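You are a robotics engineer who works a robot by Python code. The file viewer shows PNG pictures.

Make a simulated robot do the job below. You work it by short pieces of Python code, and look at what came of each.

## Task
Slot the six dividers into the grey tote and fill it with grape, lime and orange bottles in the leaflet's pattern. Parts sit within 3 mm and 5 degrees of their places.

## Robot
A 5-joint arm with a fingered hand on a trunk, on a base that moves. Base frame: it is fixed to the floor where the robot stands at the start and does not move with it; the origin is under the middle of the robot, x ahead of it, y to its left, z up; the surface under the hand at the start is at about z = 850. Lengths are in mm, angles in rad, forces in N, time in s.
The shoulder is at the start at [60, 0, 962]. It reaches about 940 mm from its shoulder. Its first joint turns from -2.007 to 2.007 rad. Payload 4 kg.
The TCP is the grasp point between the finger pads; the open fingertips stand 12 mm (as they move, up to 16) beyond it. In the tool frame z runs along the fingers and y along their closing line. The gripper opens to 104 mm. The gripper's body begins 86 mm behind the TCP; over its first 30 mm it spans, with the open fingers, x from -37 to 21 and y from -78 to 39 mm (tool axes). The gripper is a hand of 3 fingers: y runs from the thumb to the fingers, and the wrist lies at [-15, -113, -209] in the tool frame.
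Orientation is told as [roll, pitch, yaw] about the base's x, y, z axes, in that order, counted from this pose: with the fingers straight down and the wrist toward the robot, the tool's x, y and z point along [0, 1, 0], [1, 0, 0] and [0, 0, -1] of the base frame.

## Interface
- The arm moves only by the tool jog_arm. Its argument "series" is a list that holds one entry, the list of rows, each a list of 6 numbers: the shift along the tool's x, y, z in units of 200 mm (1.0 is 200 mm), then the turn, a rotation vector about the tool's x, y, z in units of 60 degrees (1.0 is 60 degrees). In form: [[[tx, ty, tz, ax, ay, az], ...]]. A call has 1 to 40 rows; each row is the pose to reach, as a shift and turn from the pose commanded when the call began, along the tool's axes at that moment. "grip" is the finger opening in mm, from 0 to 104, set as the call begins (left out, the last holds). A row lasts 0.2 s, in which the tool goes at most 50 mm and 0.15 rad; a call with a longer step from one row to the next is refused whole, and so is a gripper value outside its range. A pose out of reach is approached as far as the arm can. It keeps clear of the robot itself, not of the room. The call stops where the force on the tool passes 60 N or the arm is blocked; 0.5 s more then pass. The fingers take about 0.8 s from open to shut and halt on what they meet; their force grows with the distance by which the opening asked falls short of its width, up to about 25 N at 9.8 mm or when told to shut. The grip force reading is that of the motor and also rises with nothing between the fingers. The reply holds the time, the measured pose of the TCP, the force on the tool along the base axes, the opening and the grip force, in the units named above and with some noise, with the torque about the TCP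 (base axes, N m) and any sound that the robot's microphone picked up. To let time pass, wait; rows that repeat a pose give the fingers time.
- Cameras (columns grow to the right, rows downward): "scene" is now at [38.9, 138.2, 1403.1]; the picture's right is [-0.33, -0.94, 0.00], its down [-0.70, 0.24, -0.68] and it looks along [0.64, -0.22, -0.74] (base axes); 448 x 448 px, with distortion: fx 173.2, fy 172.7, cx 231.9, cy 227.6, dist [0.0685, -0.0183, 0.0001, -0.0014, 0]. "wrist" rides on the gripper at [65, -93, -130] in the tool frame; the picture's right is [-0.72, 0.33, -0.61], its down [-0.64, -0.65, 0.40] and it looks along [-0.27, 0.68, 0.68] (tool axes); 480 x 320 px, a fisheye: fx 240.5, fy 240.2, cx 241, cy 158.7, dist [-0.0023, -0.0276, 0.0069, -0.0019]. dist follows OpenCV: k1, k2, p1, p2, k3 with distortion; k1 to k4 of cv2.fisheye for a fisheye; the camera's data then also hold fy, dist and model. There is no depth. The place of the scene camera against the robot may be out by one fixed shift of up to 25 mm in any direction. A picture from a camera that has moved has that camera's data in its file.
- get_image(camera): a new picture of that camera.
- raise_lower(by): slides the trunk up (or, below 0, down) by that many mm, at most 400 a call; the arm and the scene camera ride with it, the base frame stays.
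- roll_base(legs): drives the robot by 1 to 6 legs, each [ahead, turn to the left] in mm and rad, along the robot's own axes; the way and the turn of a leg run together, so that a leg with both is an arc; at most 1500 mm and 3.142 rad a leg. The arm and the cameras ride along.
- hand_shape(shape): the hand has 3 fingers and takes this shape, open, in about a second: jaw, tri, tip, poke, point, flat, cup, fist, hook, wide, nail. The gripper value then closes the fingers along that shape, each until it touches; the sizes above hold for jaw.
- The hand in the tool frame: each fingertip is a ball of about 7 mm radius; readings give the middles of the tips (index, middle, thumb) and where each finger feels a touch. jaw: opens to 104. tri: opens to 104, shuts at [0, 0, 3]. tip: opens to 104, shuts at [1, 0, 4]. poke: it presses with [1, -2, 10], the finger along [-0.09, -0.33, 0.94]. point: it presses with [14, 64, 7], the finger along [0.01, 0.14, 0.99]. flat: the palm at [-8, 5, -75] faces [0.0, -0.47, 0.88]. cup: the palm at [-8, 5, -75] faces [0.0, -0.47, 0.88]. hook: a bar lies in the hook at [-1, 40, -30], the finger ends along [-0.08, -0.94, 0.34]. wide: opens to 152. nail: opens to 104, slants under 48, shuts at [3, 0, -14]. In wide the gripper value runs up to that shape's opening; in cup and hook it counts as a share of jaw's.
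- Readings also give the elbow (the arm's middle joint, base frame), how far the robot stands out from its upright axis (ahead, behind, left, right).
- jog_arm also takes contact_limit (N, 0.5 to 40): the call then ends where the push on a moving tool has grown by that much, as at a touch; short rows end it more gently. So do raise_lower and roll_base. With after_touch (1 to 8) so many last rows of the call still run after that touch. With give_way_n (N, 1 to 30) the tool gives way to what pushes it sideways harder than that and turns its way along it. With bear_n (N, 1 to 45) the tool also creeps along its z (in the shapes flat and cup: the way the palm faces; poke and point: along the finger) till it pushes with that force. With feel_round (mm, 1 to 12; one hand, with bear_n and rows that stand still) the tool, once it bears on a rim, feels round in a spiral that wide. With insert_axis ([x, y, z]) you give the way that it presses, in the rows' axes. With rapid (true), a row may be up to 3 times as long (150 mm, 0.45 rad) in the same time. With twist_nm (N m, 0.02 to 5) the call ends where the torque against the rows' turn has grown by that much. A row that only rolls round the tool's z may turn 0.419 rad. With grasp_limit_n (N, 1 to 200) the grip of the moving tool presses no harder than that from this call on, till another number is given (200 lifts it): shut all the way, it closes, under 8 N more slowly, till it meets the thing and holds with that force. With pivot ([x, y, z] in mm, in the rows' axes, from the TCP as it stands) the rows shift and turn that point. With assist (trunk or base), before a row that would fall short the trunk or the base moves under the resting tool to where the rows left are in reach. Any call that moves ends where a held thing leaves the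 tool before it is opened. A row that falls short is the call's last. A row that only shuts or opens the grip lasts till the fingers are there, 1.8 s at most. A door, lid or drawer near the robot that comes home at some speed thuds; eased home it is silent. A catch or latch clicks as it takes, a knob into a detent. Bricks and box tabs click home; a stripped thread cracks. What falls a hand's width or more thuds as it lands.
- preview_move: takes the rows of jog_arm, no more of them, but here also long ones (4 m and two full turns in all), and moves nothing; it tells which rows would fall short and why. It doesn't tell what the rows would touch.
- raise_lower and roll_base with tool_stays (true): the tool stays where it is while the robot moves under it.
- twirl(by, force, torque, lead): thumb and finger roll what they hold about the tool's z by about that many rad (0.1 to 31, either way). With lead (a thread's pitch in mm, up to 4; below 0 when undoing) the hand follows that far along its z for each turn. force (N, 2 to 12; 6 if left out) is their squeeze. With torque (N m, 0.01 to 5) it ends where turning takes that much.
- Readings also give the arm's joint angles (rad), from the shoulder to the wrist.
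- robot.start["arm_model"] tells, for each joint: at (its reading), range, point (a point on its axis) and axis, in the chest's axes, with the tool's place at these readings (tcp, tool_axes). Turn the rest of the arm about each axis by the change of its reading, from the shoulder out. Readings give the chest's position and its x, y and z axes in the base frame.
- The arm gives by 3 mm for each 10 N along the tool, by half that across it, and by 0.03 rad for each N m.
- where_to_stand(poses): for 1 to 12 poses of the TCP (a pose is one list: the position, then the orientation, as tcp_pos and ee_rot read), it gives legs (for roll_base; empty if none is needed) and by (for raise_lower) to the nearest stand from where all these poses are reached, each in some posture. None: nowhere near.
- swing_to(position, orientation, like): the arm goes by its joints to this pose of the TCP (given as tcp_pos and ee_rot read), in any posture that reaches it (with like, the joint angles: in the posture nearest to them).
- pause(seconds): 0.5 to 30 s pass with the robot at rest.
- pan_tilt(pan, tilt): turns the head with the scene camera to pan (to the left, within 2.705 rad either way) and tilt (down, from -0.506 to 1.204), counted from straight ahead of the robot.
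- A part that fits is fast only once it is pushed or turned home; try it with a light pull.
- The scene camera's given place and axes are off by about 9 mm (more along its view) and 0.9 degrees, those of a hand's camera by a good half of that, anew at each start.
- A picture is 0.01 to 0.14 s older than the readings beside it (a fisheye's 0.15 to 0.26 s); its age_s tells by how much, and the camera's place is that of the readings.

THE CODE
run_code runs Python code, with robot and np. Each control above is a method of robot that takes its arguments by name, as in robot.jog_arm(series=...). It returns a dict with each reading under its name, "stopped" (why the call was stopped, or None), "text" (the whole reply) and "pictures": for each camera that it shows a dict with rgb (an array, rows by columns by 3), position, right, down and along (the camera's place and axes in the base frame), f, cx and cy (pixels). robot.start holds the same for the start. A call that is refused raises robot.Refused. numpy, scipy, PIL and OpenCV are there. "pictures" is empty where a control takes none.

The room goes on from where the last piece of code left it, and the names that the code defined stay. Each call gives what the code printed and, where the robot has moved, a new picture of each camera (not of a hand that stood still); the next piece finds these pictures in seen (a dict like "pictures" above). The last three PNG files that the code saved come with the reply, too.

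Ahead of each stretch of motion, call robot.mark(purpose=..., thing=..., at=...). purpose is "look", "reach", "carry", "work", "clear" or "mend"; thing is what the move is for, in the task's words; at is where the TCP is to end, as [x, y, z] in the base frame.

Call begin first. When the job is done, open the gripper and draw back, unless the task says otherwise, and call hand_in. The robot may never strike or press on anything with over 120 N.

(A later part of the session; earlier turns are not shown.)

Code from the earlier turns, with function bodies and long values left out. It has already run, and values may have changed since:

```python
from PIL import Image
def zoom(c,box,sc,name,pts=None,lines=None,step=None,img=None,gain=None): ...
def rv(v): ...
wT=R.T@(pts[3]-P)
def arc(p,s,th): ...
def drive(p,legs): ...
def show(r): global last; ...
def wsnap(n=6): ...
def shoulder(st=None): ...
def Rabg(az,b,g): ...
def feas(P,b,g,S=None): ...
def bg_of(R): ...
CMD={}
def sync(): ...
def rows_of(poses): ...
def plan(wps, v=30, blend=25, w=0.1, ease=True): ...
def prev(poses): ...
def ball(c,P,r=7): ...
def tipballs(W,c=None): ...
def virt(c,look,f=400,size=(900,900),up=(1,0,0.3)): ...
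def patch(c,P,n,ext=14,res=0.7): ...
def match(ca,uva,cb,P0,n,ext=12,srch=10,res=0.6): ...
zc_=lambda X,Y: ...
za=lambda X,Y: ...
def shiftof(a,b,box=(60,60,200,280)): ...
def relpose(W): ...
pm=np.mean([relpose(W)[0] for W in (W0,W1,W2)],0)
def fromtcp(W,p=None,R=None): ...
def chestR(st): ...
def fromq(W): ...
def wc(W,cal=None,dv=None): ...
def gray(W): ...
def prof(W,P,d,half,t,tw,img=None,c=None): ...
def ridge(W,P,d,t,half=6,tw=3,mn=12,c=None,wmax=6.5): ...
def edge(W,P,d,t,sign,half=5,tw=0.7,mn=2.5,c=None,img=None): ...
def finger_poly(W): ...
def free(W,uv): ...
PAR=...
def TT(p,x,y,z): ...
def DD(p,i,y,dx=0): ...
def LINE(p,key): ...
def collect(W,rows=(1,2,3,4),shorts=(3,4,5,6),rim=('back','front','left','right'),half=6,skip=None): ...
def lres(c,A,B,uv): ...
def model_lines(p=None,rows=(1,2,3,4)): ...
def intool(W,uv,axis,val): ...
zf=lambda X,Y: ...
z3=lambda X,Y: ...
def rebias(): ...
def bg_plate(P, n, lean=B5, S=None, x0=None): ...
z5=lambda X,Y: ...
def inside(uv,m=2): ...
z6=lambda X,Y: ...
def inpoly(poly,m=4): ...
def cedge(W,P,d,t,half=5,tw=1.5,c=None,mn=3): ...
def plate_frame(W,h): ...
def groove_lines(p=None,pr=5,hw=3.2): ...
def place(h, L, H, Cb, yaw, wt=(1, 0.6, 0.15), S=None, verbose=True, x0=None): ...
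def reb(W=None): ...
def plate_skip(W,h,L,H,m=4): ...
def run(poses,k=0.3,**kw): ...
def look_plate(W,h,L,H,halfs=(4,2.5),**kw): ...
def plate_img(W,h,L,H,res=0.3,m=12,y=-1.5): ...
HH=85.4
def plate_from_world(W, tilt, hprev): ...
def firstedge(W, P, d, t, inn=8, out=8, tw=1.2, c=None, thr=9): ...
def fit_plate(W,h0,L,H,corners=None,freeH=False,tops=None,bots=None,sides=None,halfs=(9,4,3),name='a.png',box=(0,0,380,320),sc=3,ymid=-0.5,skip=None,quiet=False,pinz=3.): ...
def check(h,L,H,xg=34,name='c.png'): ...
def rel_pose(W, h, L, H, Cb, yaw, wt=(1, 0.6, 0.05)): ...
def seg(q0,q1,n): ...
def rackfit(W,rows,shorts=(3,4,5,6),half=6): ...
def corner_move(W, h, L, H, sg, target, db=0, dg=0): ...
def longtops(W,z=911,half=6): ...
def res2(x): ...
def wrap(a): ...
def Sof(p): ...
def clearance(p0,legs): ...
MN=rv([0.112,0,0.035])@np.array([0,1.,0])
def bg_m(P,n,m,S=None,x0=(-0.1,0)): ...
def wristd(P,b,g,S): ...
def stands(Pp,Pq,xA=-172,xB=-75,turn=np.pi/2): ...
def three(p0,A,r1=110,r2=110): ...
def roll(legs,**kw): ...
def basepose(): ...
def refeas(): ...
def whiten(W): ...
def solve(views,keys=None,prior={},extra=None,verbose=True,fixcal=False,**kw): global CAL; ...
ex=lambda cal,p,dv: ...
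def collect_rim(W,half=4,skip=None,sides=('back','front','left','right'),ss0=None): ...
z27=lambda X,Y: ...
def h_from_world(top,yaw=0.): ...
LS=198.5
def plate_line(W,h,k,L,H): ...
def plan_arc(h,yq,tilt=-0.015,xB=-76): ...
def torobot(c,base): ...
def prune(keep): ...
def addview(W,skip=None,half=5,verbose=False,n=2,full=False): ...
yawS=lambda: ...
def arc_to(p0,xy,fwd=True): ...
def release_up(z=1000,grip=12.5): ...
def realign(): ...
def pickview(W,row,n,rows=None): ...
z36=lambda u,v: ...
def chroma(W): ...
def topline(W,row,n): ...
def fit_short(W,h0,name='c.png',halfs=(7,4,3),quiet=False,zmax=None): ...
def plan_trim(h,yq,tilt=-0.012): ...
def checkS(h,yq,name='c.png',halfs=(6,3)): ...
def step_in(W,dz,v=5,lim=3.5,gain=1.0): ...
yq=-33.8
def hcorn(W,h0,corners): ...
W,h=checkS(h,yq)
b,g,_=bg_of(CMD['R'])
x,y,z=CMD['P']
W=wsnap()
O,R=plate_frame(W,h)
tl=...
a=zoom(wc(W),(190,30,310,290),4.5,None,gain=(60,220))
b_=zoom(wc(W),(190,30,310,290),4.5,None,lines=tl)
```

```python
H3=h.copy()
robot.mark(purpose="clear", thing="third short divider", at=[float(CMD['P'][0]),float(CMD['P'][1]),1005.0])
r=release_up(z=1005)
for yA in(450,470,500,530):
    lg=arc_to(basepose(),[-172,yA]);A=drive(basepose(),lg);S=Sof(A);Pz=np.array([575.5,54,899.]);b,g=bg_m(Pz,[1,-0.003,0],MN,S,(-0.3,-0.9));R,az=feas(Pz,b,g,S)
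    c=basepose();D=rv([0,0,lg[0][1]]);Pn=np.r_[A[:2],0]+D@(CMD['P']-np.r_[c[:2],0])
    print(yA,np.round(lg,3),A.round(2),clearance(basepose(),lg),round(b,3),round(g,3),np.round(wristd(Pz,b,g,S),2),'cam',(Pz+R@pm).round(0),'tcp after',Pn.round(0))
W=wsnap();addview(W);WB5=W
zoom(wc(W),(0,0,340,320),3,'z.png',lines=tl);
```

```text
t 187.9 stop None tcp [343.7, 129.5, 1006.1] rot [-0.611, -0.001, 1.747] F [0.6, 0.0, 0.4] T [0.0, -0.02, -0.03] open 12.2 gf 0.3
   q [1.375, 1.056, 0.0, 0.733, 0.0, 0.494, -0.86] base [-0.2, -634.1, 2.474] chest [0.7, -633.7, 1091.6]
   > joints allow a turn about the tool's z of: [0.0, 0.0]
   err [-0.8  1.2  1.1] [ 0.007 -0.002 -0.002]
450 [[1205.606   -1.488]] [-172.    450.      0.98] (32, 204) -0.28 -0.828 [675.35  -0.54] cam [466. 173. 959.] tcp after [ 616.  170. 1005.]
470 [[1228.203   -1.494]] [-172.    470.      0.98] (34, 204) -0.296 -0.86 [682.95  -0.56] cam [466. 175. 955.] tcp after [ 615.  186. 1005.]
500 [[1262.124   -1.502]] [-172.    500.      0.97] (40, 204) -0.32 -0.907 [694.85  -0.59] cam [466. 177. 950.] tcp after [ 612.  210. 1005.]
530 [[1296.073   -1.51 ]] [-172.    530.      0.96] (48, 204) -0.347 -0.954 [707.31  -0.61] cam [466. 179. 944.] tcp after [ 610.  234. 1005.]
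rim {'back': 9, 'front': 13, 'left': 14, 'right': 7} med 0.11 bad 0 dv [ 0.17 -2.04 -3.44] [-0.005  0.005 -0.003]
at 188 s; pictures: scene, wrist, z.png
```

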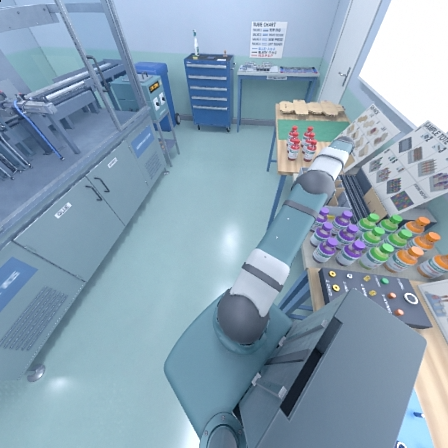

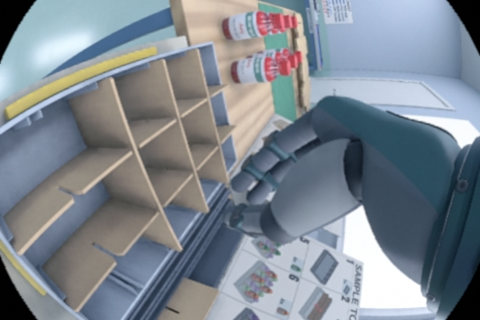

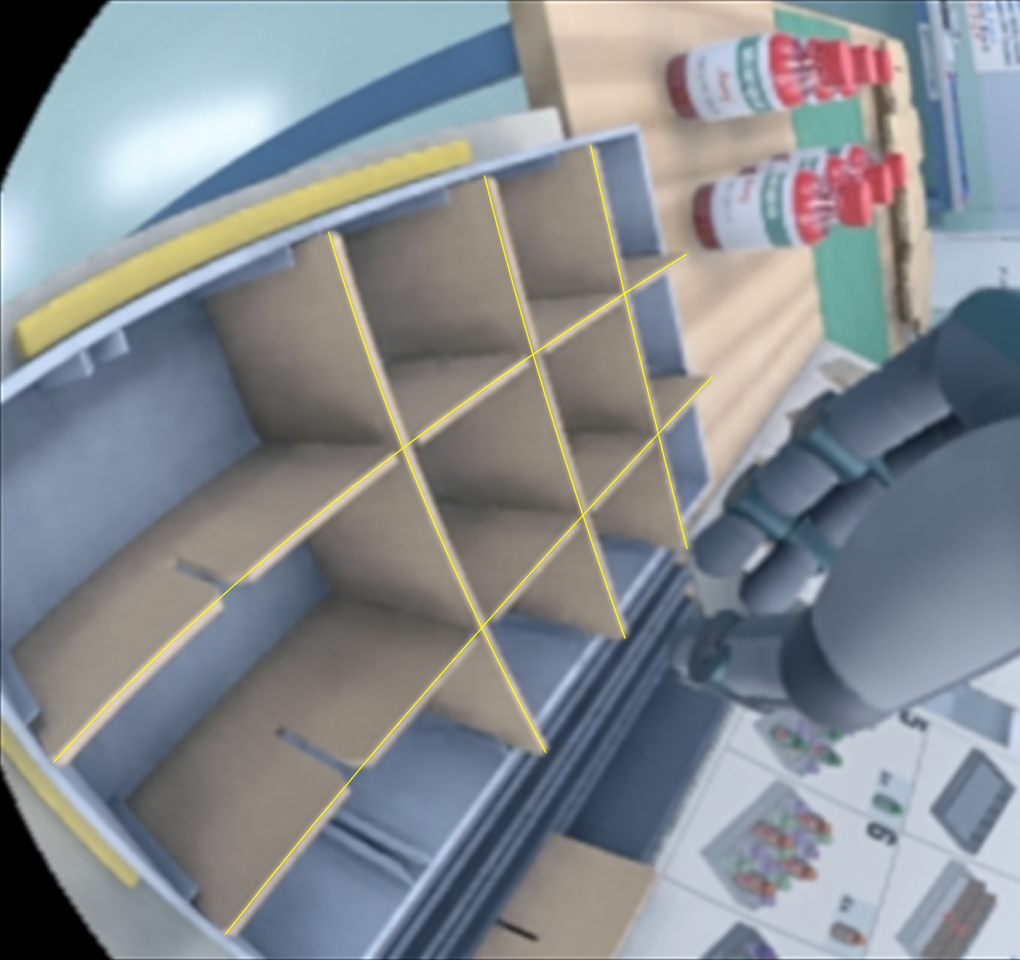

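```python
p0=basepose();p1=arc(p0,105,0);lg=[[105.,0.]]+arc_to(p1,[-170,452]);A=drive(p0,lg)
Pz=np.array([575.5,54,899.]);b,g=bg_m(Pz,[1,-0.003,0],MN,Sof(A),(-0.3,-0.9))
def tcp_path(p0,legs,P):
    out=[];p=np.array(p0);rel=rv([0,0,-p0[2]])@(np.array(P)-np.r_[p0[:2],0])
    for s,th in legs:
        for t in np.linspace(0,1,8)[1:]:
            q=arc(p,s*t,th*t);out.append(np.r_[q[:2],0]+rv([0,0,q[2]])@rel)
        p=arc(p,s,th)
    return np.array(out)
tp=tcp_path(p0,lg,CMD['P']);print(lg,A,clearance(p0,lg),wristd(Pz,b,g,Sof(A)),b,g);print(tp[6:,:2].round(0).tolist())
if tp[:,0].max()<590 and clearance(p0,lg)[0]>=25:
    robot.mark(purpose="reach", thing="fourth short divider", at=[572.0,54.0,938.0])
    r=roll(lg)
    b,g=bg_m(Pz,[1,-0.003,0],MN,None,(-0.3,-0.9));print(b,g,wristd(Pz,b,g,shoulder()))
```

```text
[[105.0, 0.0], [1147.5701832058155, -1.6317671400858025]] [-170.     452.       0.841] (30, 204) (np.float64(665.8780822159706), np.float64(-0.5412924780458916)) -0.2816121795341959 -0.8311055567543741
[[262.0, 194.0], [313.0, 210.0], [366.0, 213.0], [419.0, 204.0], [468.0, 183.0], [511.0, 151.0], [546.0, 110.0], [570.0, 63.0]]
t 194.9 stop None tcp [570.8, 51.6, 1005.2] rot [-0.61, 0.001, 0.109] F [0.9, 0.5, 0.5] T [0.01, 0.0, 0.04] open 12.2 gf 0.1
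   q [1.375, 1.056, 0.0, 0.735, 0.0, 0.492, -0.862] base [-166.8, 445.0, 0.835] chest [-167.2, 446.5, 1091.8]
   > cut short: leg 2
   base [-167.2    446.5      0.834] cmd-meas [ 0.001  0.002 -0.   ]
-0.2786149101961203 -0.8247971570401289 (np.float64(660.701441345065), np.float64(-0.5375002560760339))
at 195 s; pictures: scene, wrist
```

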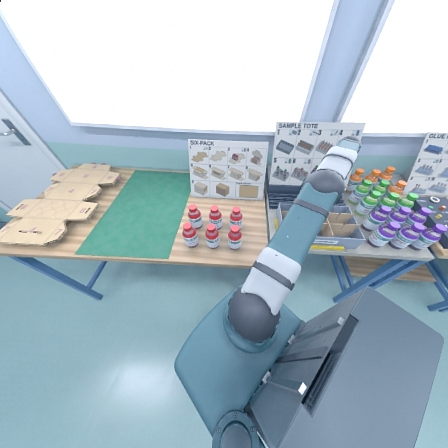

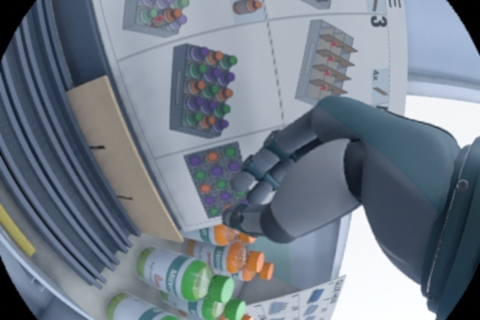

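```python
WB6=wsnap()
r=run(plan([[570.5,53,975,b,g,22],[571.5,54,938,b,g,15]],blend=15),k=0.5)
W=wsnap();WB7=W;Q4,pts4=topline(W,4,6)
ob=rackfit(W,(4,),shorts=(6,))
print(last['fingertips'],CMD['P'])
zoom(wc(W),(0,0,340,320),3,'z.png',pts=pts4,lines=model_lines(rows=(4,)));
```

```text
t 196.5 stop None tcp [573.2, 54.7, 937.7] rot [-0.628, -0.069, 0.086] F [0.1, -0.1, 0.3] T [0.0, 0.0, 0.02] open 12.2 gf 0.1
   q [1.374, 1.086, 0.0, 0.899, 0.0, 0.232, -0.824] base [-166.8, 445.0, 0.835] chest [-167.2, 446.5, 1091.8]
   > joints allow a turn about the tool's z of: [0.0, 0.0]
   err [ 1.7  0.7 -0.3] [ 0.     0.001 -0.003]
top [[580.6, -30.9], [580.4, -12.9], [580.3, 47.1], [580.4, 67.1], [580.3, 87.1], [580.5, 107.1], [580.6, 127.1], [580.6, 145.1]]

[[6.3, 13.2, 4.3], [-11.6, 12.9, 4.1], [0.3, -14.1, 3.4]] [572.35  54.35 937.85]
at 196 s; pictures: scene, wrist, z.png
```

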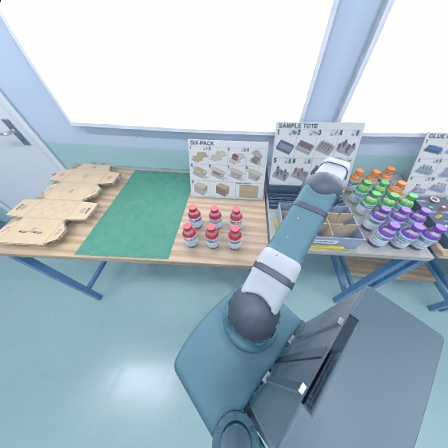

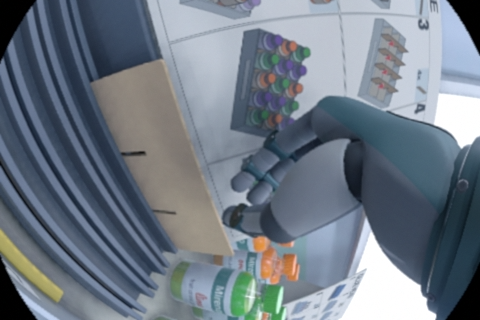

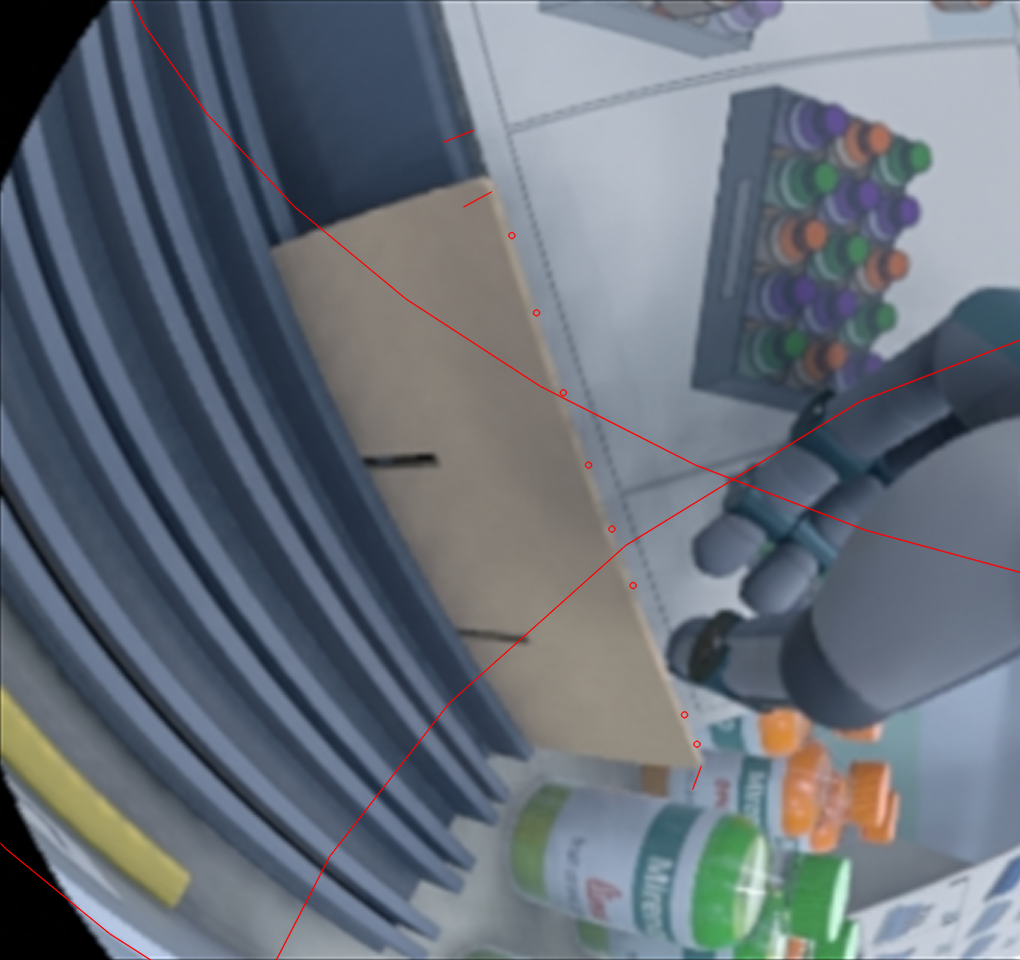

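```python
b,g,_=bg_of(CMD['R'])
robot.mark(purpose="reach", thing="fourth short divider", at=[570.0,54.0,898.5])
r=run(plan([[573.4,54.0,922,b,g,5],[573.4,54.0,912,b,g,4],[569.8,54.0,905,b,g,3.5],[569.5,54.0,898.5,b,g,3]],blend=3,ease=False),contact_limit=5,k=0)
```

```text
t 199.5 stop None tcp [568.2, 53.1, 899.2] rot [-0.628, -0.071, 0.086] F [-0.4, -0.9, 1.4] T [-0.04, -0.03, -0.03] open 11.7 gf 0.0
   q [1.375, 1.136, 0.0, 0.922, 0.0, 0.159, -0.824] base [-166.8, 445.0, 0.835] chest [-167.4, 446.6, 1091.8]
   > touch: [-, [-8.9, 32.8, -1.6], -]
   > joints allow a turn about the tool's z of: [0.0, 0.0]
   err [-1.3 -0.9  0.7] [ 0.    -0.001 -0.002]
at 200 s; pictures: scene, wrist
```

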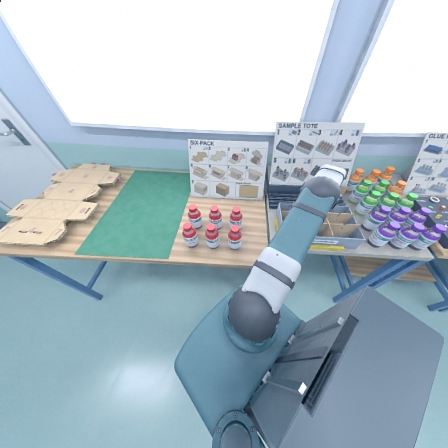

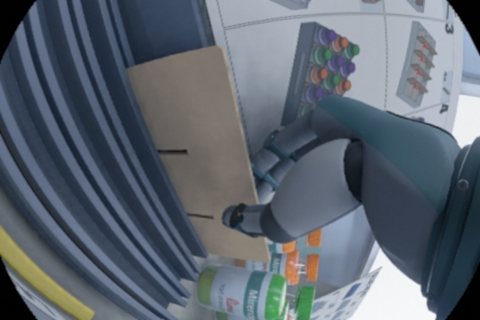

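```python
b,g,_=bg_of(CMD['R']);x,y,z=CMD['P']
r=run(seg([x,y,z,b,g],[x+0.8,y,z,b,g],1)+seg([x+0.8,y,z,b,g],[x+3.5,y,z,b,g],2),grip=0,k=0,grasp_limit_n=12)
print(last['fingertips'])
x,y,z=CMD['P']
robot.mark(purpose="carry", thing="fourth short divider", at=[float(x),float(y),1012.0])
if np.linalg.norm(r['force'])<5 and r['gripper_force']>8:
    r=run(plan([[x+0.5,y,z+25,b,g,8],[x+0.5,y,1012,b,g,22]],blend=5),k=0.4)
    print(last['fingertips'])
    W=wsnap();hs=fit_short(W,h_from_world([last['tcp_pos'][0]+0.5,58,last['tcp_pos'][2]+13]))
```

```text
t 200.7 stop None tcp [573.6, 55.3, 898.0] rot [-0.627, -0.07, 0.09] F [1.0, -0.2, -0.2] T [0.01, -0.01, -0.04] open 0.0 gf 11.8
   q [1.372, 1.15, 0.0, 0.894, 0.0, 0.175, -0.824] base [-166.8, 445.0, 0.835] chest [-167.1, 446.5, 1091.8]
   > touch: [[6.1, 0.9, 4.4], [-10.9, 0.3, 3.2], [0.0, -1.8, 3.4]]
   > joints allow a turn about the tool's z of: [0.0, 0.0]
   err [ 0.6  1.3 -0.5] [ 0.001 -0.     0.   ]
[[5.9, 5.2, 4.7], [-11.0, 6.1, 2.9], [-0.2, -8.3, 2.5]]
t 202.9 stop None tcp [573.8, 54.5, 1011.2] rot [-0.627, -0.071, 0.09] F [0.0, 0.7, -0.4] T [0.0, -0.01, 0.0] open 0.0 gf 11.8
   q [1.372, 1.004, 0.0, 0.843, 0.0, 0.37, -0.824] base [-166.8, 445.0, 0.835] chest [-167.2, 446.5, 1091.8]
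   > touch: [[5.6, 0.2, 3.1], [-11.7, 0.0, 2.6], [0.3, -3.1, 3.0]]
   > joints allow a turn about the tool's z of: [0.0, 0.0]
   err [ 0.3  0.5 -0.8] [ 0.001 -0.001  0.   ]
[[5.9, 5.2, 4.7], [-11.0, 5.6, 3.7], [-0.2, -8.3, 2.5]]
plate in tool [ -4.2   0.3 -14.1] [0.097 0.621 0.031] rms 0.27 good {'topf': 6, 'bot': 16, 'L': 9, 'R': 9} bad 8
  world top [ 572.7   59.3 1025. ] X [-0.032  1.    -0.003] Z [-0.01  -0.004 -1.   ]
at 203 s; pictures: scene, wrist, c.png
```

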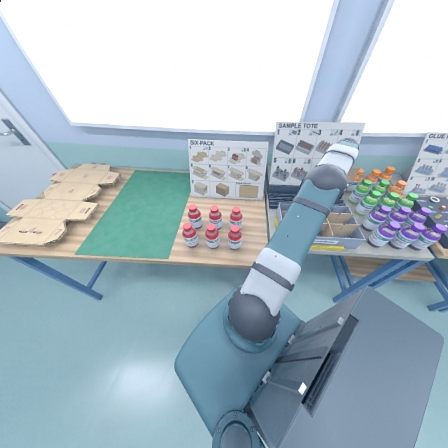

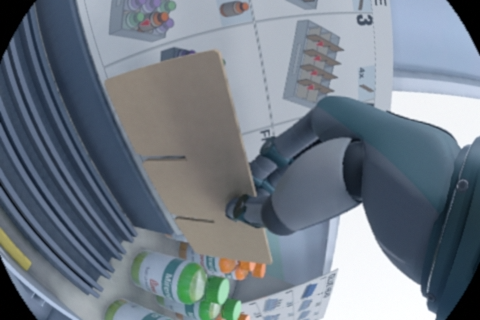

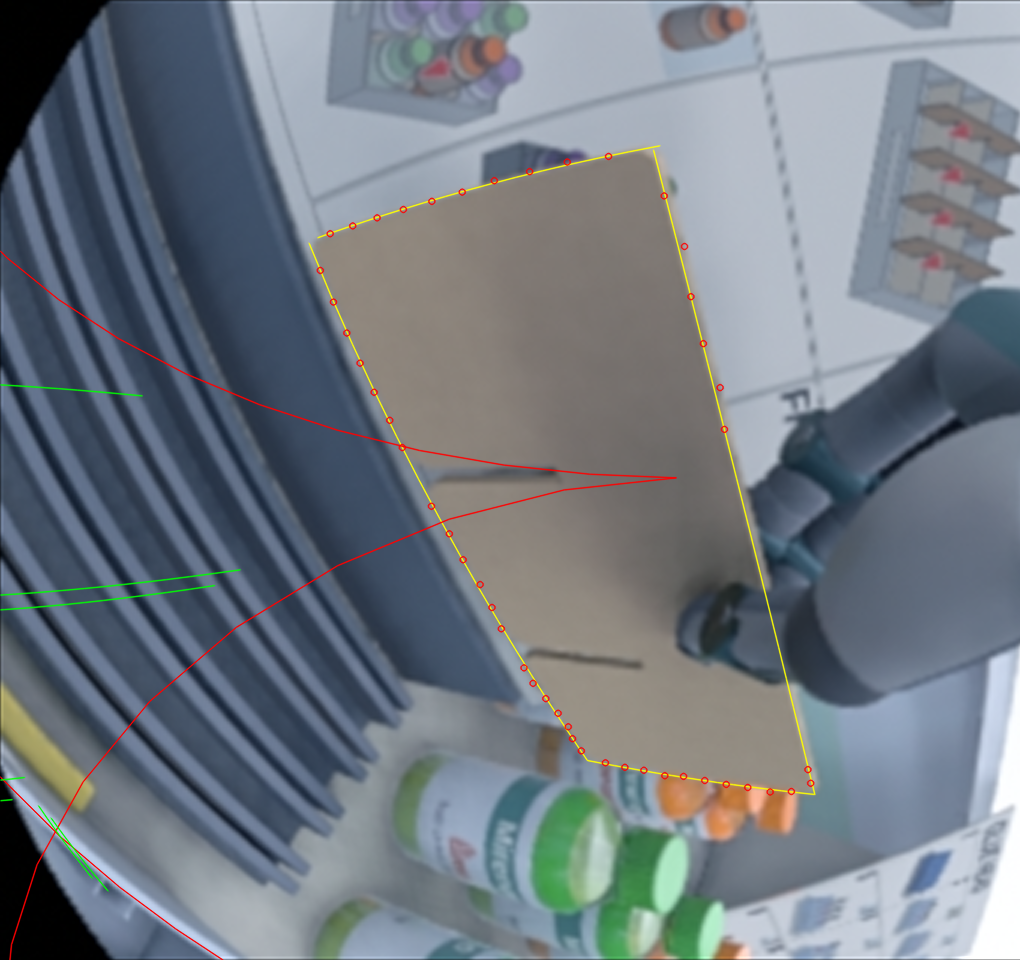

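```python
WB8=W;yq=-101.4
hs=fit_short(W,hs,halfs=(3,3),name=None)
hd=hs+np.array([0,0,0,0,-0.03,0.13])
for hh in(hs,(hs+hd)/2,hd):
    for xB in(-60,-30,0):lg,B=plan_arc(hh,yq,tilt=-0.01,xB=xB)
lg,B=plan_arc((hs+hd)/2,yq,tilt=-0.01,xB=-25)
O,R=plate_frame(W,hs)
for P in(O+R@[-LS/2,0,HH],O+R@[LS/2,0,HH],CMD['P']):print(tcp_path(basepose(),lg,P).round(0).tolist())
```

```text
plate in tool [ -4.1   0.4 -14.1] [0.098 0.621 0.031] rms 0.26 good {'topf': 6, 'bot': 16, 'L': 9, 'R': 9} bad 8
  world top [ 572.8   59.3 1025. ] X [-0.031  1.    -0.004] Z [-0.011 -0.004 -1.   ]
arc [-1237.855     1.67 ] B [ -60.   -647.23    2.5 ] tcp [343.296  62.046 987.541  -0.291  -0.822] wrist,az [645.018   1.   ] clear (27, 265)
arc [-1201.358     1.735] B [ -30.   -600.8     2.57] tcp [343.296  62.046 987.541  -0.291  -0.822] wrist,az [593.918   1.   ] clear (27, 235)
arc [-1166.361     1.806] B [  -0.   -553.87    2.64] tcp [343.296  62.046 987.541  -0.291  -0.822] wrist,az [542.774   1.   ] clear (27, 205)
arc [-1346.965     1.654] B [ -60.   -747.37    2.49] tcp [343.076  62.06  987.466  -0.268  -0.823] wrist,az [732.819   1.06 ] clear (27, 265)
arc [-1303.054     1.714] B [ -30.   -694.63    2.55] tcp [343.076  62.06  987.466  -0.268  -0.823] wrist,az [675.995   1.06 ] clear (27, 235)
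arc [-1260.584     1.779] B [   0.   -641.46    2.61] tcp [343.076  62.06  987.466  -0.268  -0.823] wrist,az [619.189   1.06 ] clear (27, 205)
arc [-1484.835     1.636] B [ -60.   -873.76    2.47] tcp [342.861  62.061 987.394  -0.244  -0.822] wrist,az [846.854   1.122] clear (27, 265)
arc [-1431.52      1.691] B [ -30.   -812.92    2.53] tcp [342.861  62.061 987.394  -0.244  -0.822] wrist,az [782.499   1.122] clear (27, 235)
arc [-1379.594     1.752] B [   0.   -751.74    2.59] tcp [342.861  62.061 987.394  -0.244  -0.822] wrist,az [718.233   1.122] clear (27, 205)
arc [-1295.872     1.724] B [ -25.   -685.8     2.56] tcp [343.076  62.06  987.466  -0.268  -0.823] wrist,az [666.527   1.06 ] clear (27, 230)
[[565.0, 4.0, 940.0], [544.0, 45.0, 940.0], [514.0, 80.0, 940.0], [476.0, 106.0, 940.0], [434.0, 123.0, 940.0], [388.0, 128.0, 940.0], [343.0, 122.0, 940.0]]
[[511.0, 195.0, 939.0], [445.0, 217.0, 939.0], [376.0, 223.0, 939.0], [308.0, 211.0, 939.0], [244.0, 183.0, 939.0], [190.0, 140.0, 939.0], [147.0, 86.0, 939.0]]
[[541.0, 96.0, 1012.0], [498.0, 128.0, 1012.0], [449.0, 149.0, 1012.0], [397.0, 157.0, 1012.0], [344.0, 153.0, 1012.0], [294.0, 135.0, 1012.0], [249.0, 106.0, 1012.0]]
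at 203 s; pictures: none, as the robot has not moved
```

```python
lg,B=plan_arc(hs+np.array([0,0,0,0,-0.003,0.012]),yq,tilt=-0.012,xB=-50)
robot.mark(purpose="carry", thing="fourth short divider", at=[343.0,61.0,899.0])
r=roll(lg);print(last['fingertips'])
W=wsnap();h=fit_short(W,hs,halfs=(9,5,3));addview(W,plate_skip(W,h,LS,HH))
v=rel_pose(W,h,LS,HH,TT(PAR,0,yq,919),yawS(),wt=(1,0.6,0.1));v2=rel_pose(W,h,LS,HH,TT(PAR,0,yq,919),yawS(),wt=(1,0.3,0.5));plan_trim(h,yq)
```

```text
arc [-1241.344     1.688] B [ -50.   -646.34    2.52] tcp [343.109  62.05  987.534  -0.288  -0.824] wrist,az [640.379   1.01 ] clear (27, 255)
t 209.6 stop None tcp [249.1, 141.6, 1012.0] rot [-0.627, -0.07, 1.797] F [-0.1, -0.2, -0.2] T [0.03, 0.01, -0.01] open 0.0 gf 12.1
   q [1.372, 1.004, 0.0, 0.843, 0.0, 0.37, -0.824] base [-38.2, -643.0, 2.538] chest [-39.1, -643.4, 1092.0]
   > touch: [[6.2, 0.5, 3.3], [-9.4, 0.6, 2.8], [0.4, -2.7, 3.2]]
   > cut short: leg 1
   base [ -39.1   -643.4      2.542] cmd-meas [ 0.    -0.001  0.001]
[[5.9, 5.2, 4.7], [-10.3, 5.0, 3.4], [0.0, -6.5, 2.3]]
plate in tool [ -3.4   0.5 -14.1] [0.088 0.602 0.037] rms 0.16 good {'topf': 7, 'bot': 19, 'L': 9, 'R': 9} bad 4
  world top [ 243.8  139.9 1025.5] X [-0.986 -0.163 -0.023] Z [ 0.022  0.003 -1.   ]
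rim {'back': 4, 'front': 8} med 0.09 bad 0 dv [-2.31  0.84  0.39] [ 0.003  0.003 -0.002]
cmd [347.   60.9 990.9] [-0.265 -0.804] from [ 249.4  141.5 1012.5] [-0.278 -0.824] yaw err -0.0000 lean 0.0000 tilt 0.0002
cmd [347.   60.9 990.9] [-0.266 -0.804] from [ 249.4  141.5 1012.5] [-0.278 -0.824] yaw err -0.0000 lean 0.0001 tilt 0.0001
trim [7.4] B [ -45.19 -639.24    2.54] tcp [343.519  61.862 987.781  -0.273  -0.812] wrist,az [636.019   1.009]
at 210 s; pictures: scene, wrist, c.png
```

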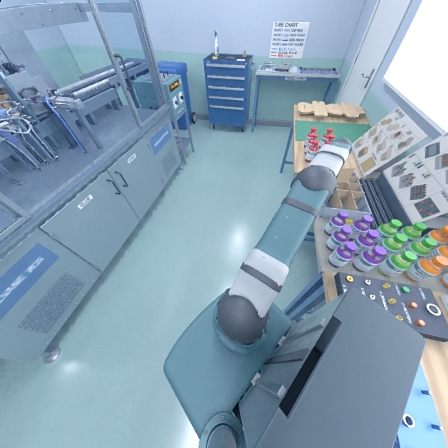

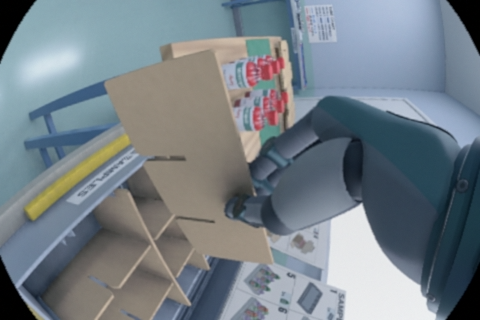

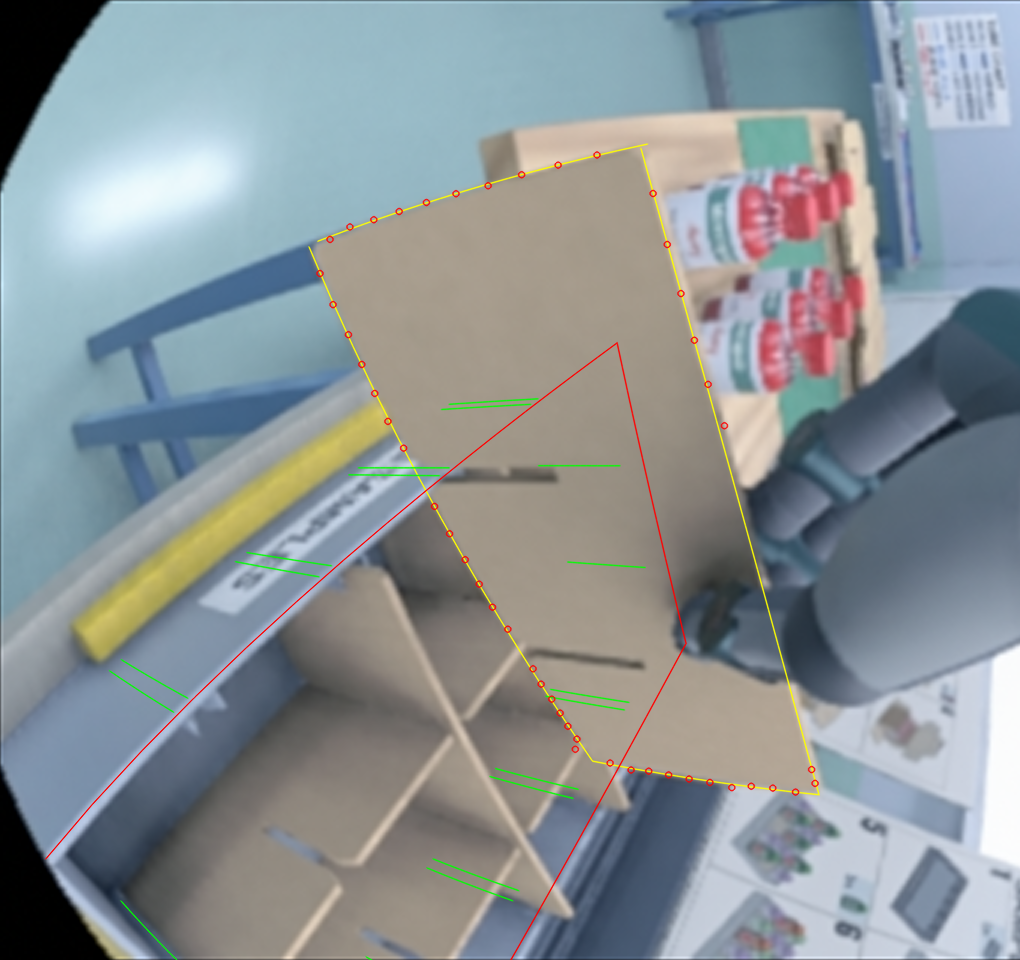

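```python
r=run(plan([[v[0]-4,v[1]+3,v[2]+12,v[3],v[4],22],[*v,8]],blend=10,w=0.05),k=0);print(last['fingertips'])
W,h=checkS(h,yq)
```

```text
t 211.8 stop None tcp [345.0, 61.6, 989.4] rot [-0.604, -0.066, 1.629] F [0.2, -0.5, -0.9] T [0.01, -0.06, -0.01] open 0.0 gf 11.9
   q [1.525, 0.93, 0.0, 1.033, 0.0, 0.271, -0.803] base [-38.2, -643.0, 2.538] chest [-39.1, -643.4, 1092.0]
   > touch: [[5.1, 1.2, 3.7], [-9.9, 0.8, 2.6], [-0.3, -2.0, 2.9]]
   > joints allow a turn about the tool's z of: [0.0, 0.0]
   err [-2.   0.7 -1.5] [-0.003  0.003  0.001]
[[5.9, 5.2, 4.7], [-10.3, 5.0, 3.4], [0.2, -7.5, 2.1]]
rim {'back': 4, 'front': 14, 'left': 10, 'right': 16} med 0.1 bad 0 dv [-0.8  -2.58  0.75] [ 0.002  0.002 -0.001]
plate in tool [ -3.4   0.9 -14.2] [0.097 0.602 0.036] rms 0.12 good {'topf': 8, 'bot': 17, 'L': 9, 'R': 8} bad 3
  world top [ 339.    58.7 1003.8] X [-1.     0.005  0.002] Z [-0.002 -0.013 -1.   ]
  near corner (gap, dy, dz) [-0.1 -3.3 22.7] far corner [ 0.7 -3.6 22.4]
at 212 s; pictures: scene, wrist, c.png
```

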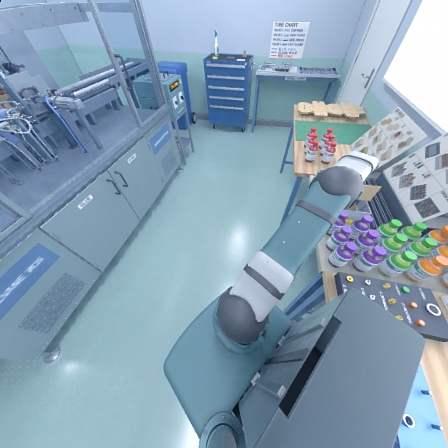

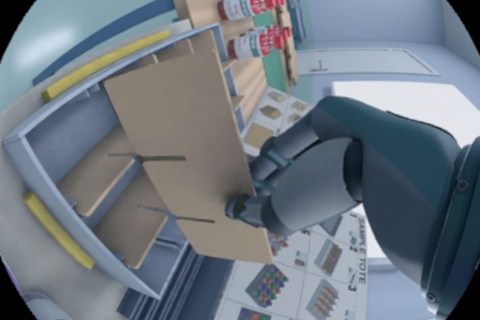

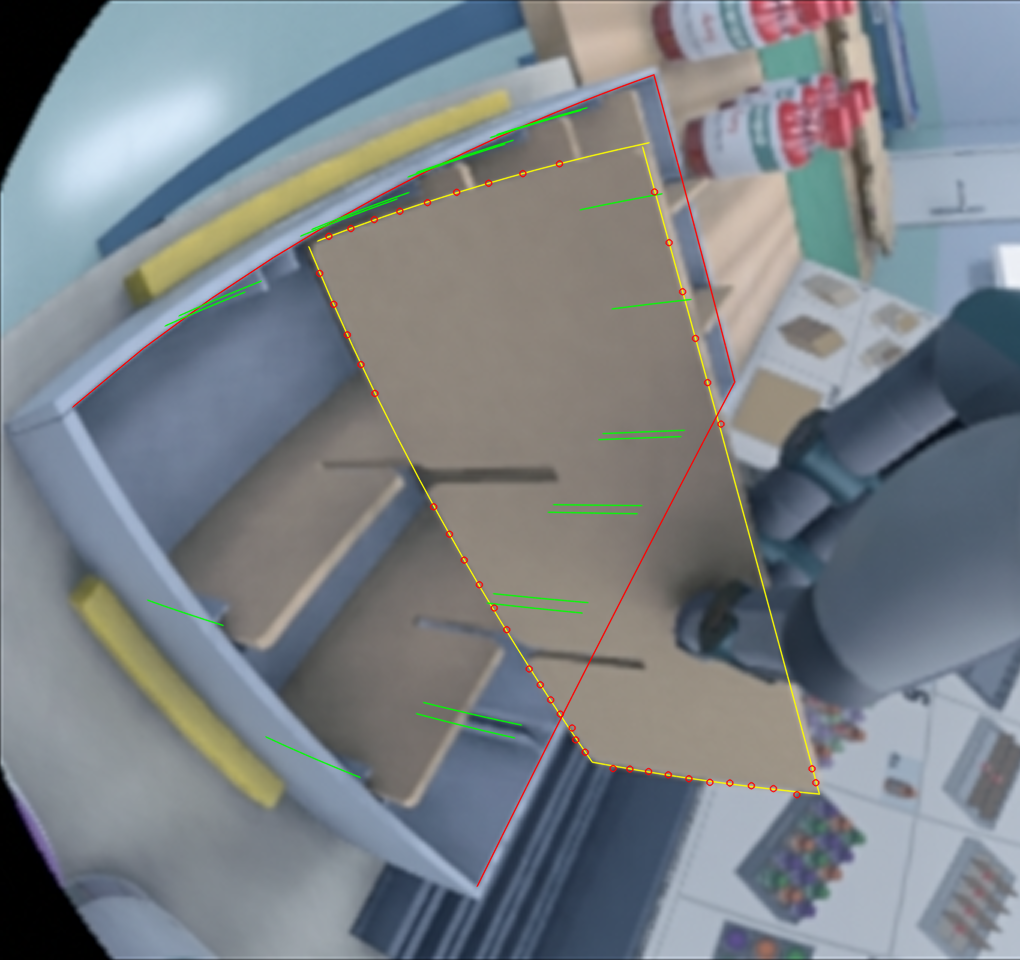

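```python
WB9=W
r=step_in(W,3.0);print(last['fingertips'])
W,h=checkS(h,yq)
```

```text
step 0.4 4.2 -19.4
t 213.3 stop None tcp [345.4, 66.0, 971.5] rot [-0.603, -0.067, 1.633] F [0.3, -0.3, -0.7] T [0.02, -0.01, -0.01] open 0.0 gf 12.4
   q [1.524, 0.97, 0.0, 1.016, 0.0, 0.25, -0.801] base [-38.2, -643.0, 2.538] chest [-39.1, -643.4, 1092.0]
   > touch: [[5.5, 1.2, 3.9], [-9.8, 1.1, 3.4], [-0.1, -2.0, 2.6]]
   > joints allow a turn about the tool's z of: [0.0, 0.0]
   err [-2.  1. -0.] [-0.002  0.004  0.003]
[[5.9, 5.2, 4.7], [-10.3, 5.0, 3.4], [0.2, -7.5, 2.1]]
rim {'back': 4, 'front': 15, 'left': 5, 'right': 16} med 0.1 bad 0 dv [-0.28 -2.15 -1.22] [-0.001  0.004 -0.003]
plate in tool [ -3.3   1.  -14.2] [0.097 0.601 0.036] rms 0.15 good {'topf': 8, 'bot': 16, 'L': 9, 'R': 9} bad 3
  world top [339.8  63.6 983.9] X [-1.     0.004  0.004] Z [-0.004 -0.014 -1.   ]
  near corner (gap, dy, dz) [0.6 1.4 3. ] far corner [0.  1.3 2.2]
at 213 s; pictures: scene, wrist, c.png
```

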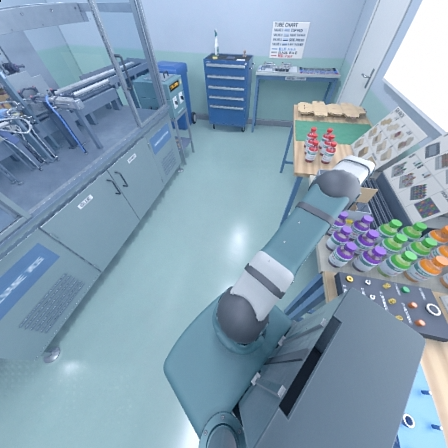

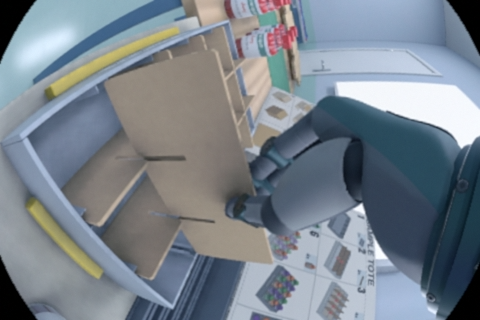

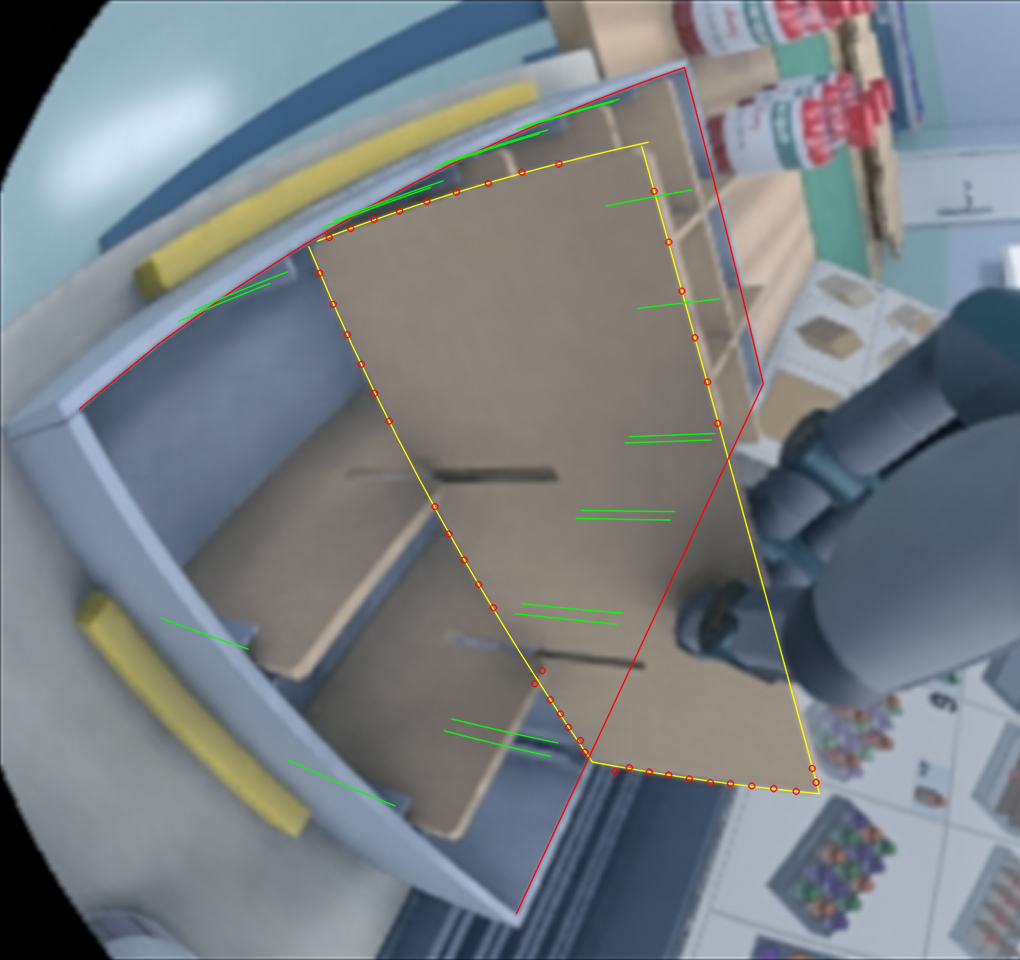

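```python
r=step_in(W,-12,v=3.5,lim=3.5);print(last['fingertips'])
W,h=checkS(h,yq)
if not r['stopped'] and max(W['near'][2],W['far'][2])<-8 and abs(W['near'][2]-W['far'][2])<3:
    b,g,_=bg_of(CMD['R']);x,y,z=CMD['P']
    r=run(plan([[x,y-0.5,z-20,b,g,5],[x,y-1.2,z-52,b,g,5],[x,y-1.3,z-66,b,g,2.5]],blend=2,ease=False),contact_limit=5,k=0)
    W=wsnap();addview(W,plate_skip(W,h,LS,HH),half=4);O,R=plate_frame(W,h);print(O,R[:,0])
```

```text
step -0.3 -0.7 -14.2
t 214.6 stop None tcp [346.4, 65.7, 957.5] rot [-0.603, -0.067, 1.633] F [0.7, -0.6, -0.6] T [-0.03, 0.02, 0.0] open 0.0 gf 11.7
   q [1.524, 0.984, 0.0, 1.03, 0.0, 0.22, -0.801] base [-38.2, -643.0, 2.538] chest [-39.1, -643.3, 1092.0]
   > touch: [[6.1, 0.6, 3.9], [-10.3, 0.7, 2.4], [-0.5, -2.3, 3.3]]
   > joints allow a turn about the tool's z of: [0.0, 0.0]
   err [-0.7  1.3  0.2] [-0.002  0.004  0.003]
[[5.9, 5.2, 4.7], [-10.3, 5.0, 3.4], [0.2, -7.5, 2.1]]
rim {'back': 3, 'front': 14, 'left': 5, 'right': 16} med 0.09 bad 0 dv [-1.72 -2.78  0.19] [ 0.     0.003 -0.003]
plate in tool [ -3.4   1.  -14.3] [0.096 0.6   0.037] rms 0.14 good {'topf': 8, 'bot': 13, 'L': 7, 'R': 10} bad 6
  world top [339.4  62.7 971.5] X [-1.     0.003  0.002] Z [-0.002 -0.012 -1.   ]
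  near corner (gap, dy, dz) [ 0.3  0.5 -9.6] far corner [  0.3   0.6 -10.1]
t 218.3 stop stopped in row 16: the force on the tool changed by as much as was asked; the commanded pose now lies on the row's line, as far along as the tool got tcp [345.8, 64.0, 898.6] rot [-0.602, -0.068, 1.629] F [-0.5, 0.2, 1.4] T [-0.04, 0.01, -0.01] open 0.0 gf 12.4
   q [1.524, 1.068, 0.0, 1.044, 0.0, 0.12, -0.801] base [-38.2, -643.0, 2.538] chest [-39.2, -643.6, 1091.9]
   > touch: [[5.9, 0.7, 3.9], [-9.9, 1.4, 3.2], [-0.1, -2.2, 2.8]]
   > joints allow a turn about the tool's z of: [0.0, 0.0]
   > stopped in row 16: the force on the tool changed by as much as was asked; the commanded pose now lies on the row's line, as far along as the tool got
   err [-1.3  0.9 -0. ] [-0.001  0.005  0.   ]
rim {'back': 3, 'front': 12, 'right': 14} med 0.07 bad 0 dv [-1.02 -1.93 -1.12] [-0.003 -0.001  0.001]
[339.433  61.854 911.239] [-1.     0.003 -0.001]
at 218 s; pictures: scene, wrist, c.png
```

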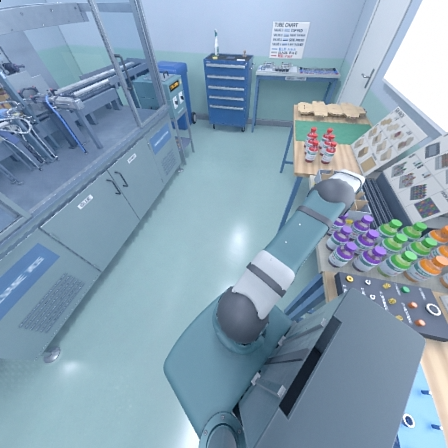

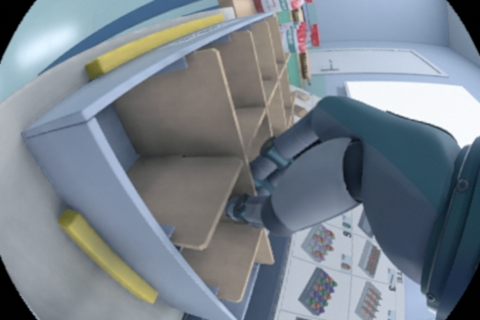

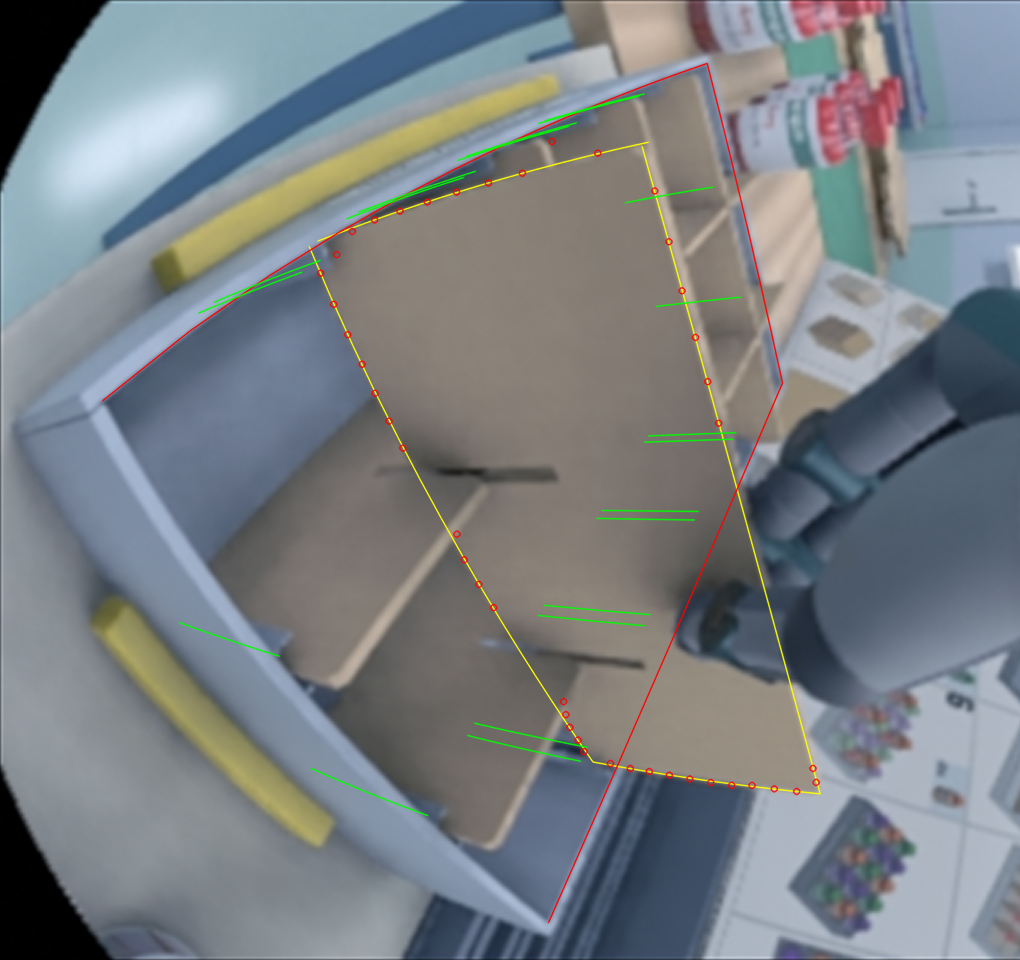

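```python
AM=robot.start['arm_model']
def ik2(P,b,S):
    R,az=feas(P,b,0,S);w=P+R@wT-S;r_=np.hypot(w[0],w[1]);d=np.linalg.norm(w);L1,L2=341.4,356.6
    if d>=L1+L2:return None
    bend=np.arccos((d*d-L1*L1-L2*L2)/(2*L1*L2));u=np.arctan2(r_,w[2])-np.arccos((L1*L1+d*d-L2*L2)/(2*L1*d))
    return np.array([u-0.11,bend+0.215,d])
p0=basepose();lgB=arc_to(p0,[-139,-293]);A=drive(p0,lgB);S=Sof(A);print(lgB,A,S,clearance(p0,lgB))
for P,b in(((279,-267),0),((279,-187),0),((279,-100),0),((407,298),0),((561,-106),0),((685,-270),-0.15),((661,-105),-0.15),((340,27),-0.15)):
    print(P,[None if q is None else q.round(2).tolist() for q in(ik2(np.array([*P,z]),b,S) for z in(945,1050,1100))])
Pf=np.array([279,-100,1030.]);Pn=np.r_[p0[:2],0]+rv([0,0,p0[2]-A[2]])@(Pf-np.r_[A[:2],0]);print(Pn,tcp_path(p0,lgB,Pn).round(0).tolist())
b,g,_=bg_of(CMD['R']);x,y,z=CMD['P']
ps=seg([x,y,z,b,g],[x,y,z,b,g],2)+plan([[x,y,930,b,g,10],[x,y,1015,b,g,30],[90,-20,1040,b/2,g/2,42],[*Pn,0,0,42]],blend=55,w=0.12)
print(len(ps),[p.round(0).tolist() for p,_ in ps]);prev(ps);
```

```text
[[395.49950228758445, -1.3875386714936226]] [-139.    -293.       1.154] [-114.729 -238.128 1092.   ] (96, 244)
(279, -267) [[0.05, 2.51, 287.9], [-0.2, 2.38, 327.09], [-0.27, 2.29, 355.27]]
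(279, -187) [[0.05, 2.5, 290.1], [-0.19, 2.38, 329.03], [-0.26, 2.28, 357.05]]
(279, -100) [[0.1, 2.44, 309.89], [-0.13, 2.32, 346.61], [-0.2, 2.23, 373.31]]
(407, 298) [[0.93, 1.05, 637.57], [0.85, 0.91, 656.2], [0.84, 0.78, 670.69]]
(561, -106) [[0.74, 1.4, 578.31], [0.62, 1.29, 598.79], [0.59, 1.2, 614.63]]
(685, -270) [[1.05, 0.89, 658.22], [0.97, 0.75, 673.28], [0.98, 0.59, 686.0]]
(661, -105) [[0.99, 1.0, 644.95], [0.9, 0.88, 660.31], [0.89, 0.75, 673.28]]
(340, 27) [[0.33, 2.19, 385.16], [0.12, 2.1, 410.36], [0.05, 2.03, 430.92]]
[-152.795 -197.428 1030.   ] [[-106.0, -148.0, 1030.0], [-50.0, -108.0, 1030.0], [12.0, -80.0, 1030.0], [79.0, -65.0, 1030.0], [148.0, -63.0, 1030.0], [215.0, -75.0, 1030.0], [279.0, -100.0, 1030.0]]
23 [[347.0, 63.0, 899.0], [347.0, 63.0, 899.0], [347.0, 63.0, 902.0], [347.0, 63.0, 911.0], [347.0, 63.0, 922.0], [347.0, 63.0, 942.0], [347.0, 63.0, 971.0], [341.0, 61.0, 1000.0], [311.0, 52.0, 1018.0], [273.0, 39.0, 1022.0], [235.0, 27.0, 1026.0], [197.0, 15.0, 1030.0], [159.0, 2.0, 1033.0], [121.0, -11.0, 1037.0], [84.0, -28.0, 1038.0], [50.0, -49.0, 1038.0], [18.0, -73.0, 1037.0], [-15.0, -97.0, 1036.0], [-47.0, -120.0, 1034.0], [-80.0, -144.0, 1033.0], [-112.0, -168.0, 1032.0], [-142.0, -190.0, 1030.0], [-153.0, -197.0, 1030.0]]
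preview: every row is in reach
fingertips at the last pose, as now bent (base frame): [[-160.0, -193.0, 1026.0], [-145.0, -191.0, 1027.0], [-153.0, -204.0, 1028.0]]
at 218 s; pictures: scene, wrist
```

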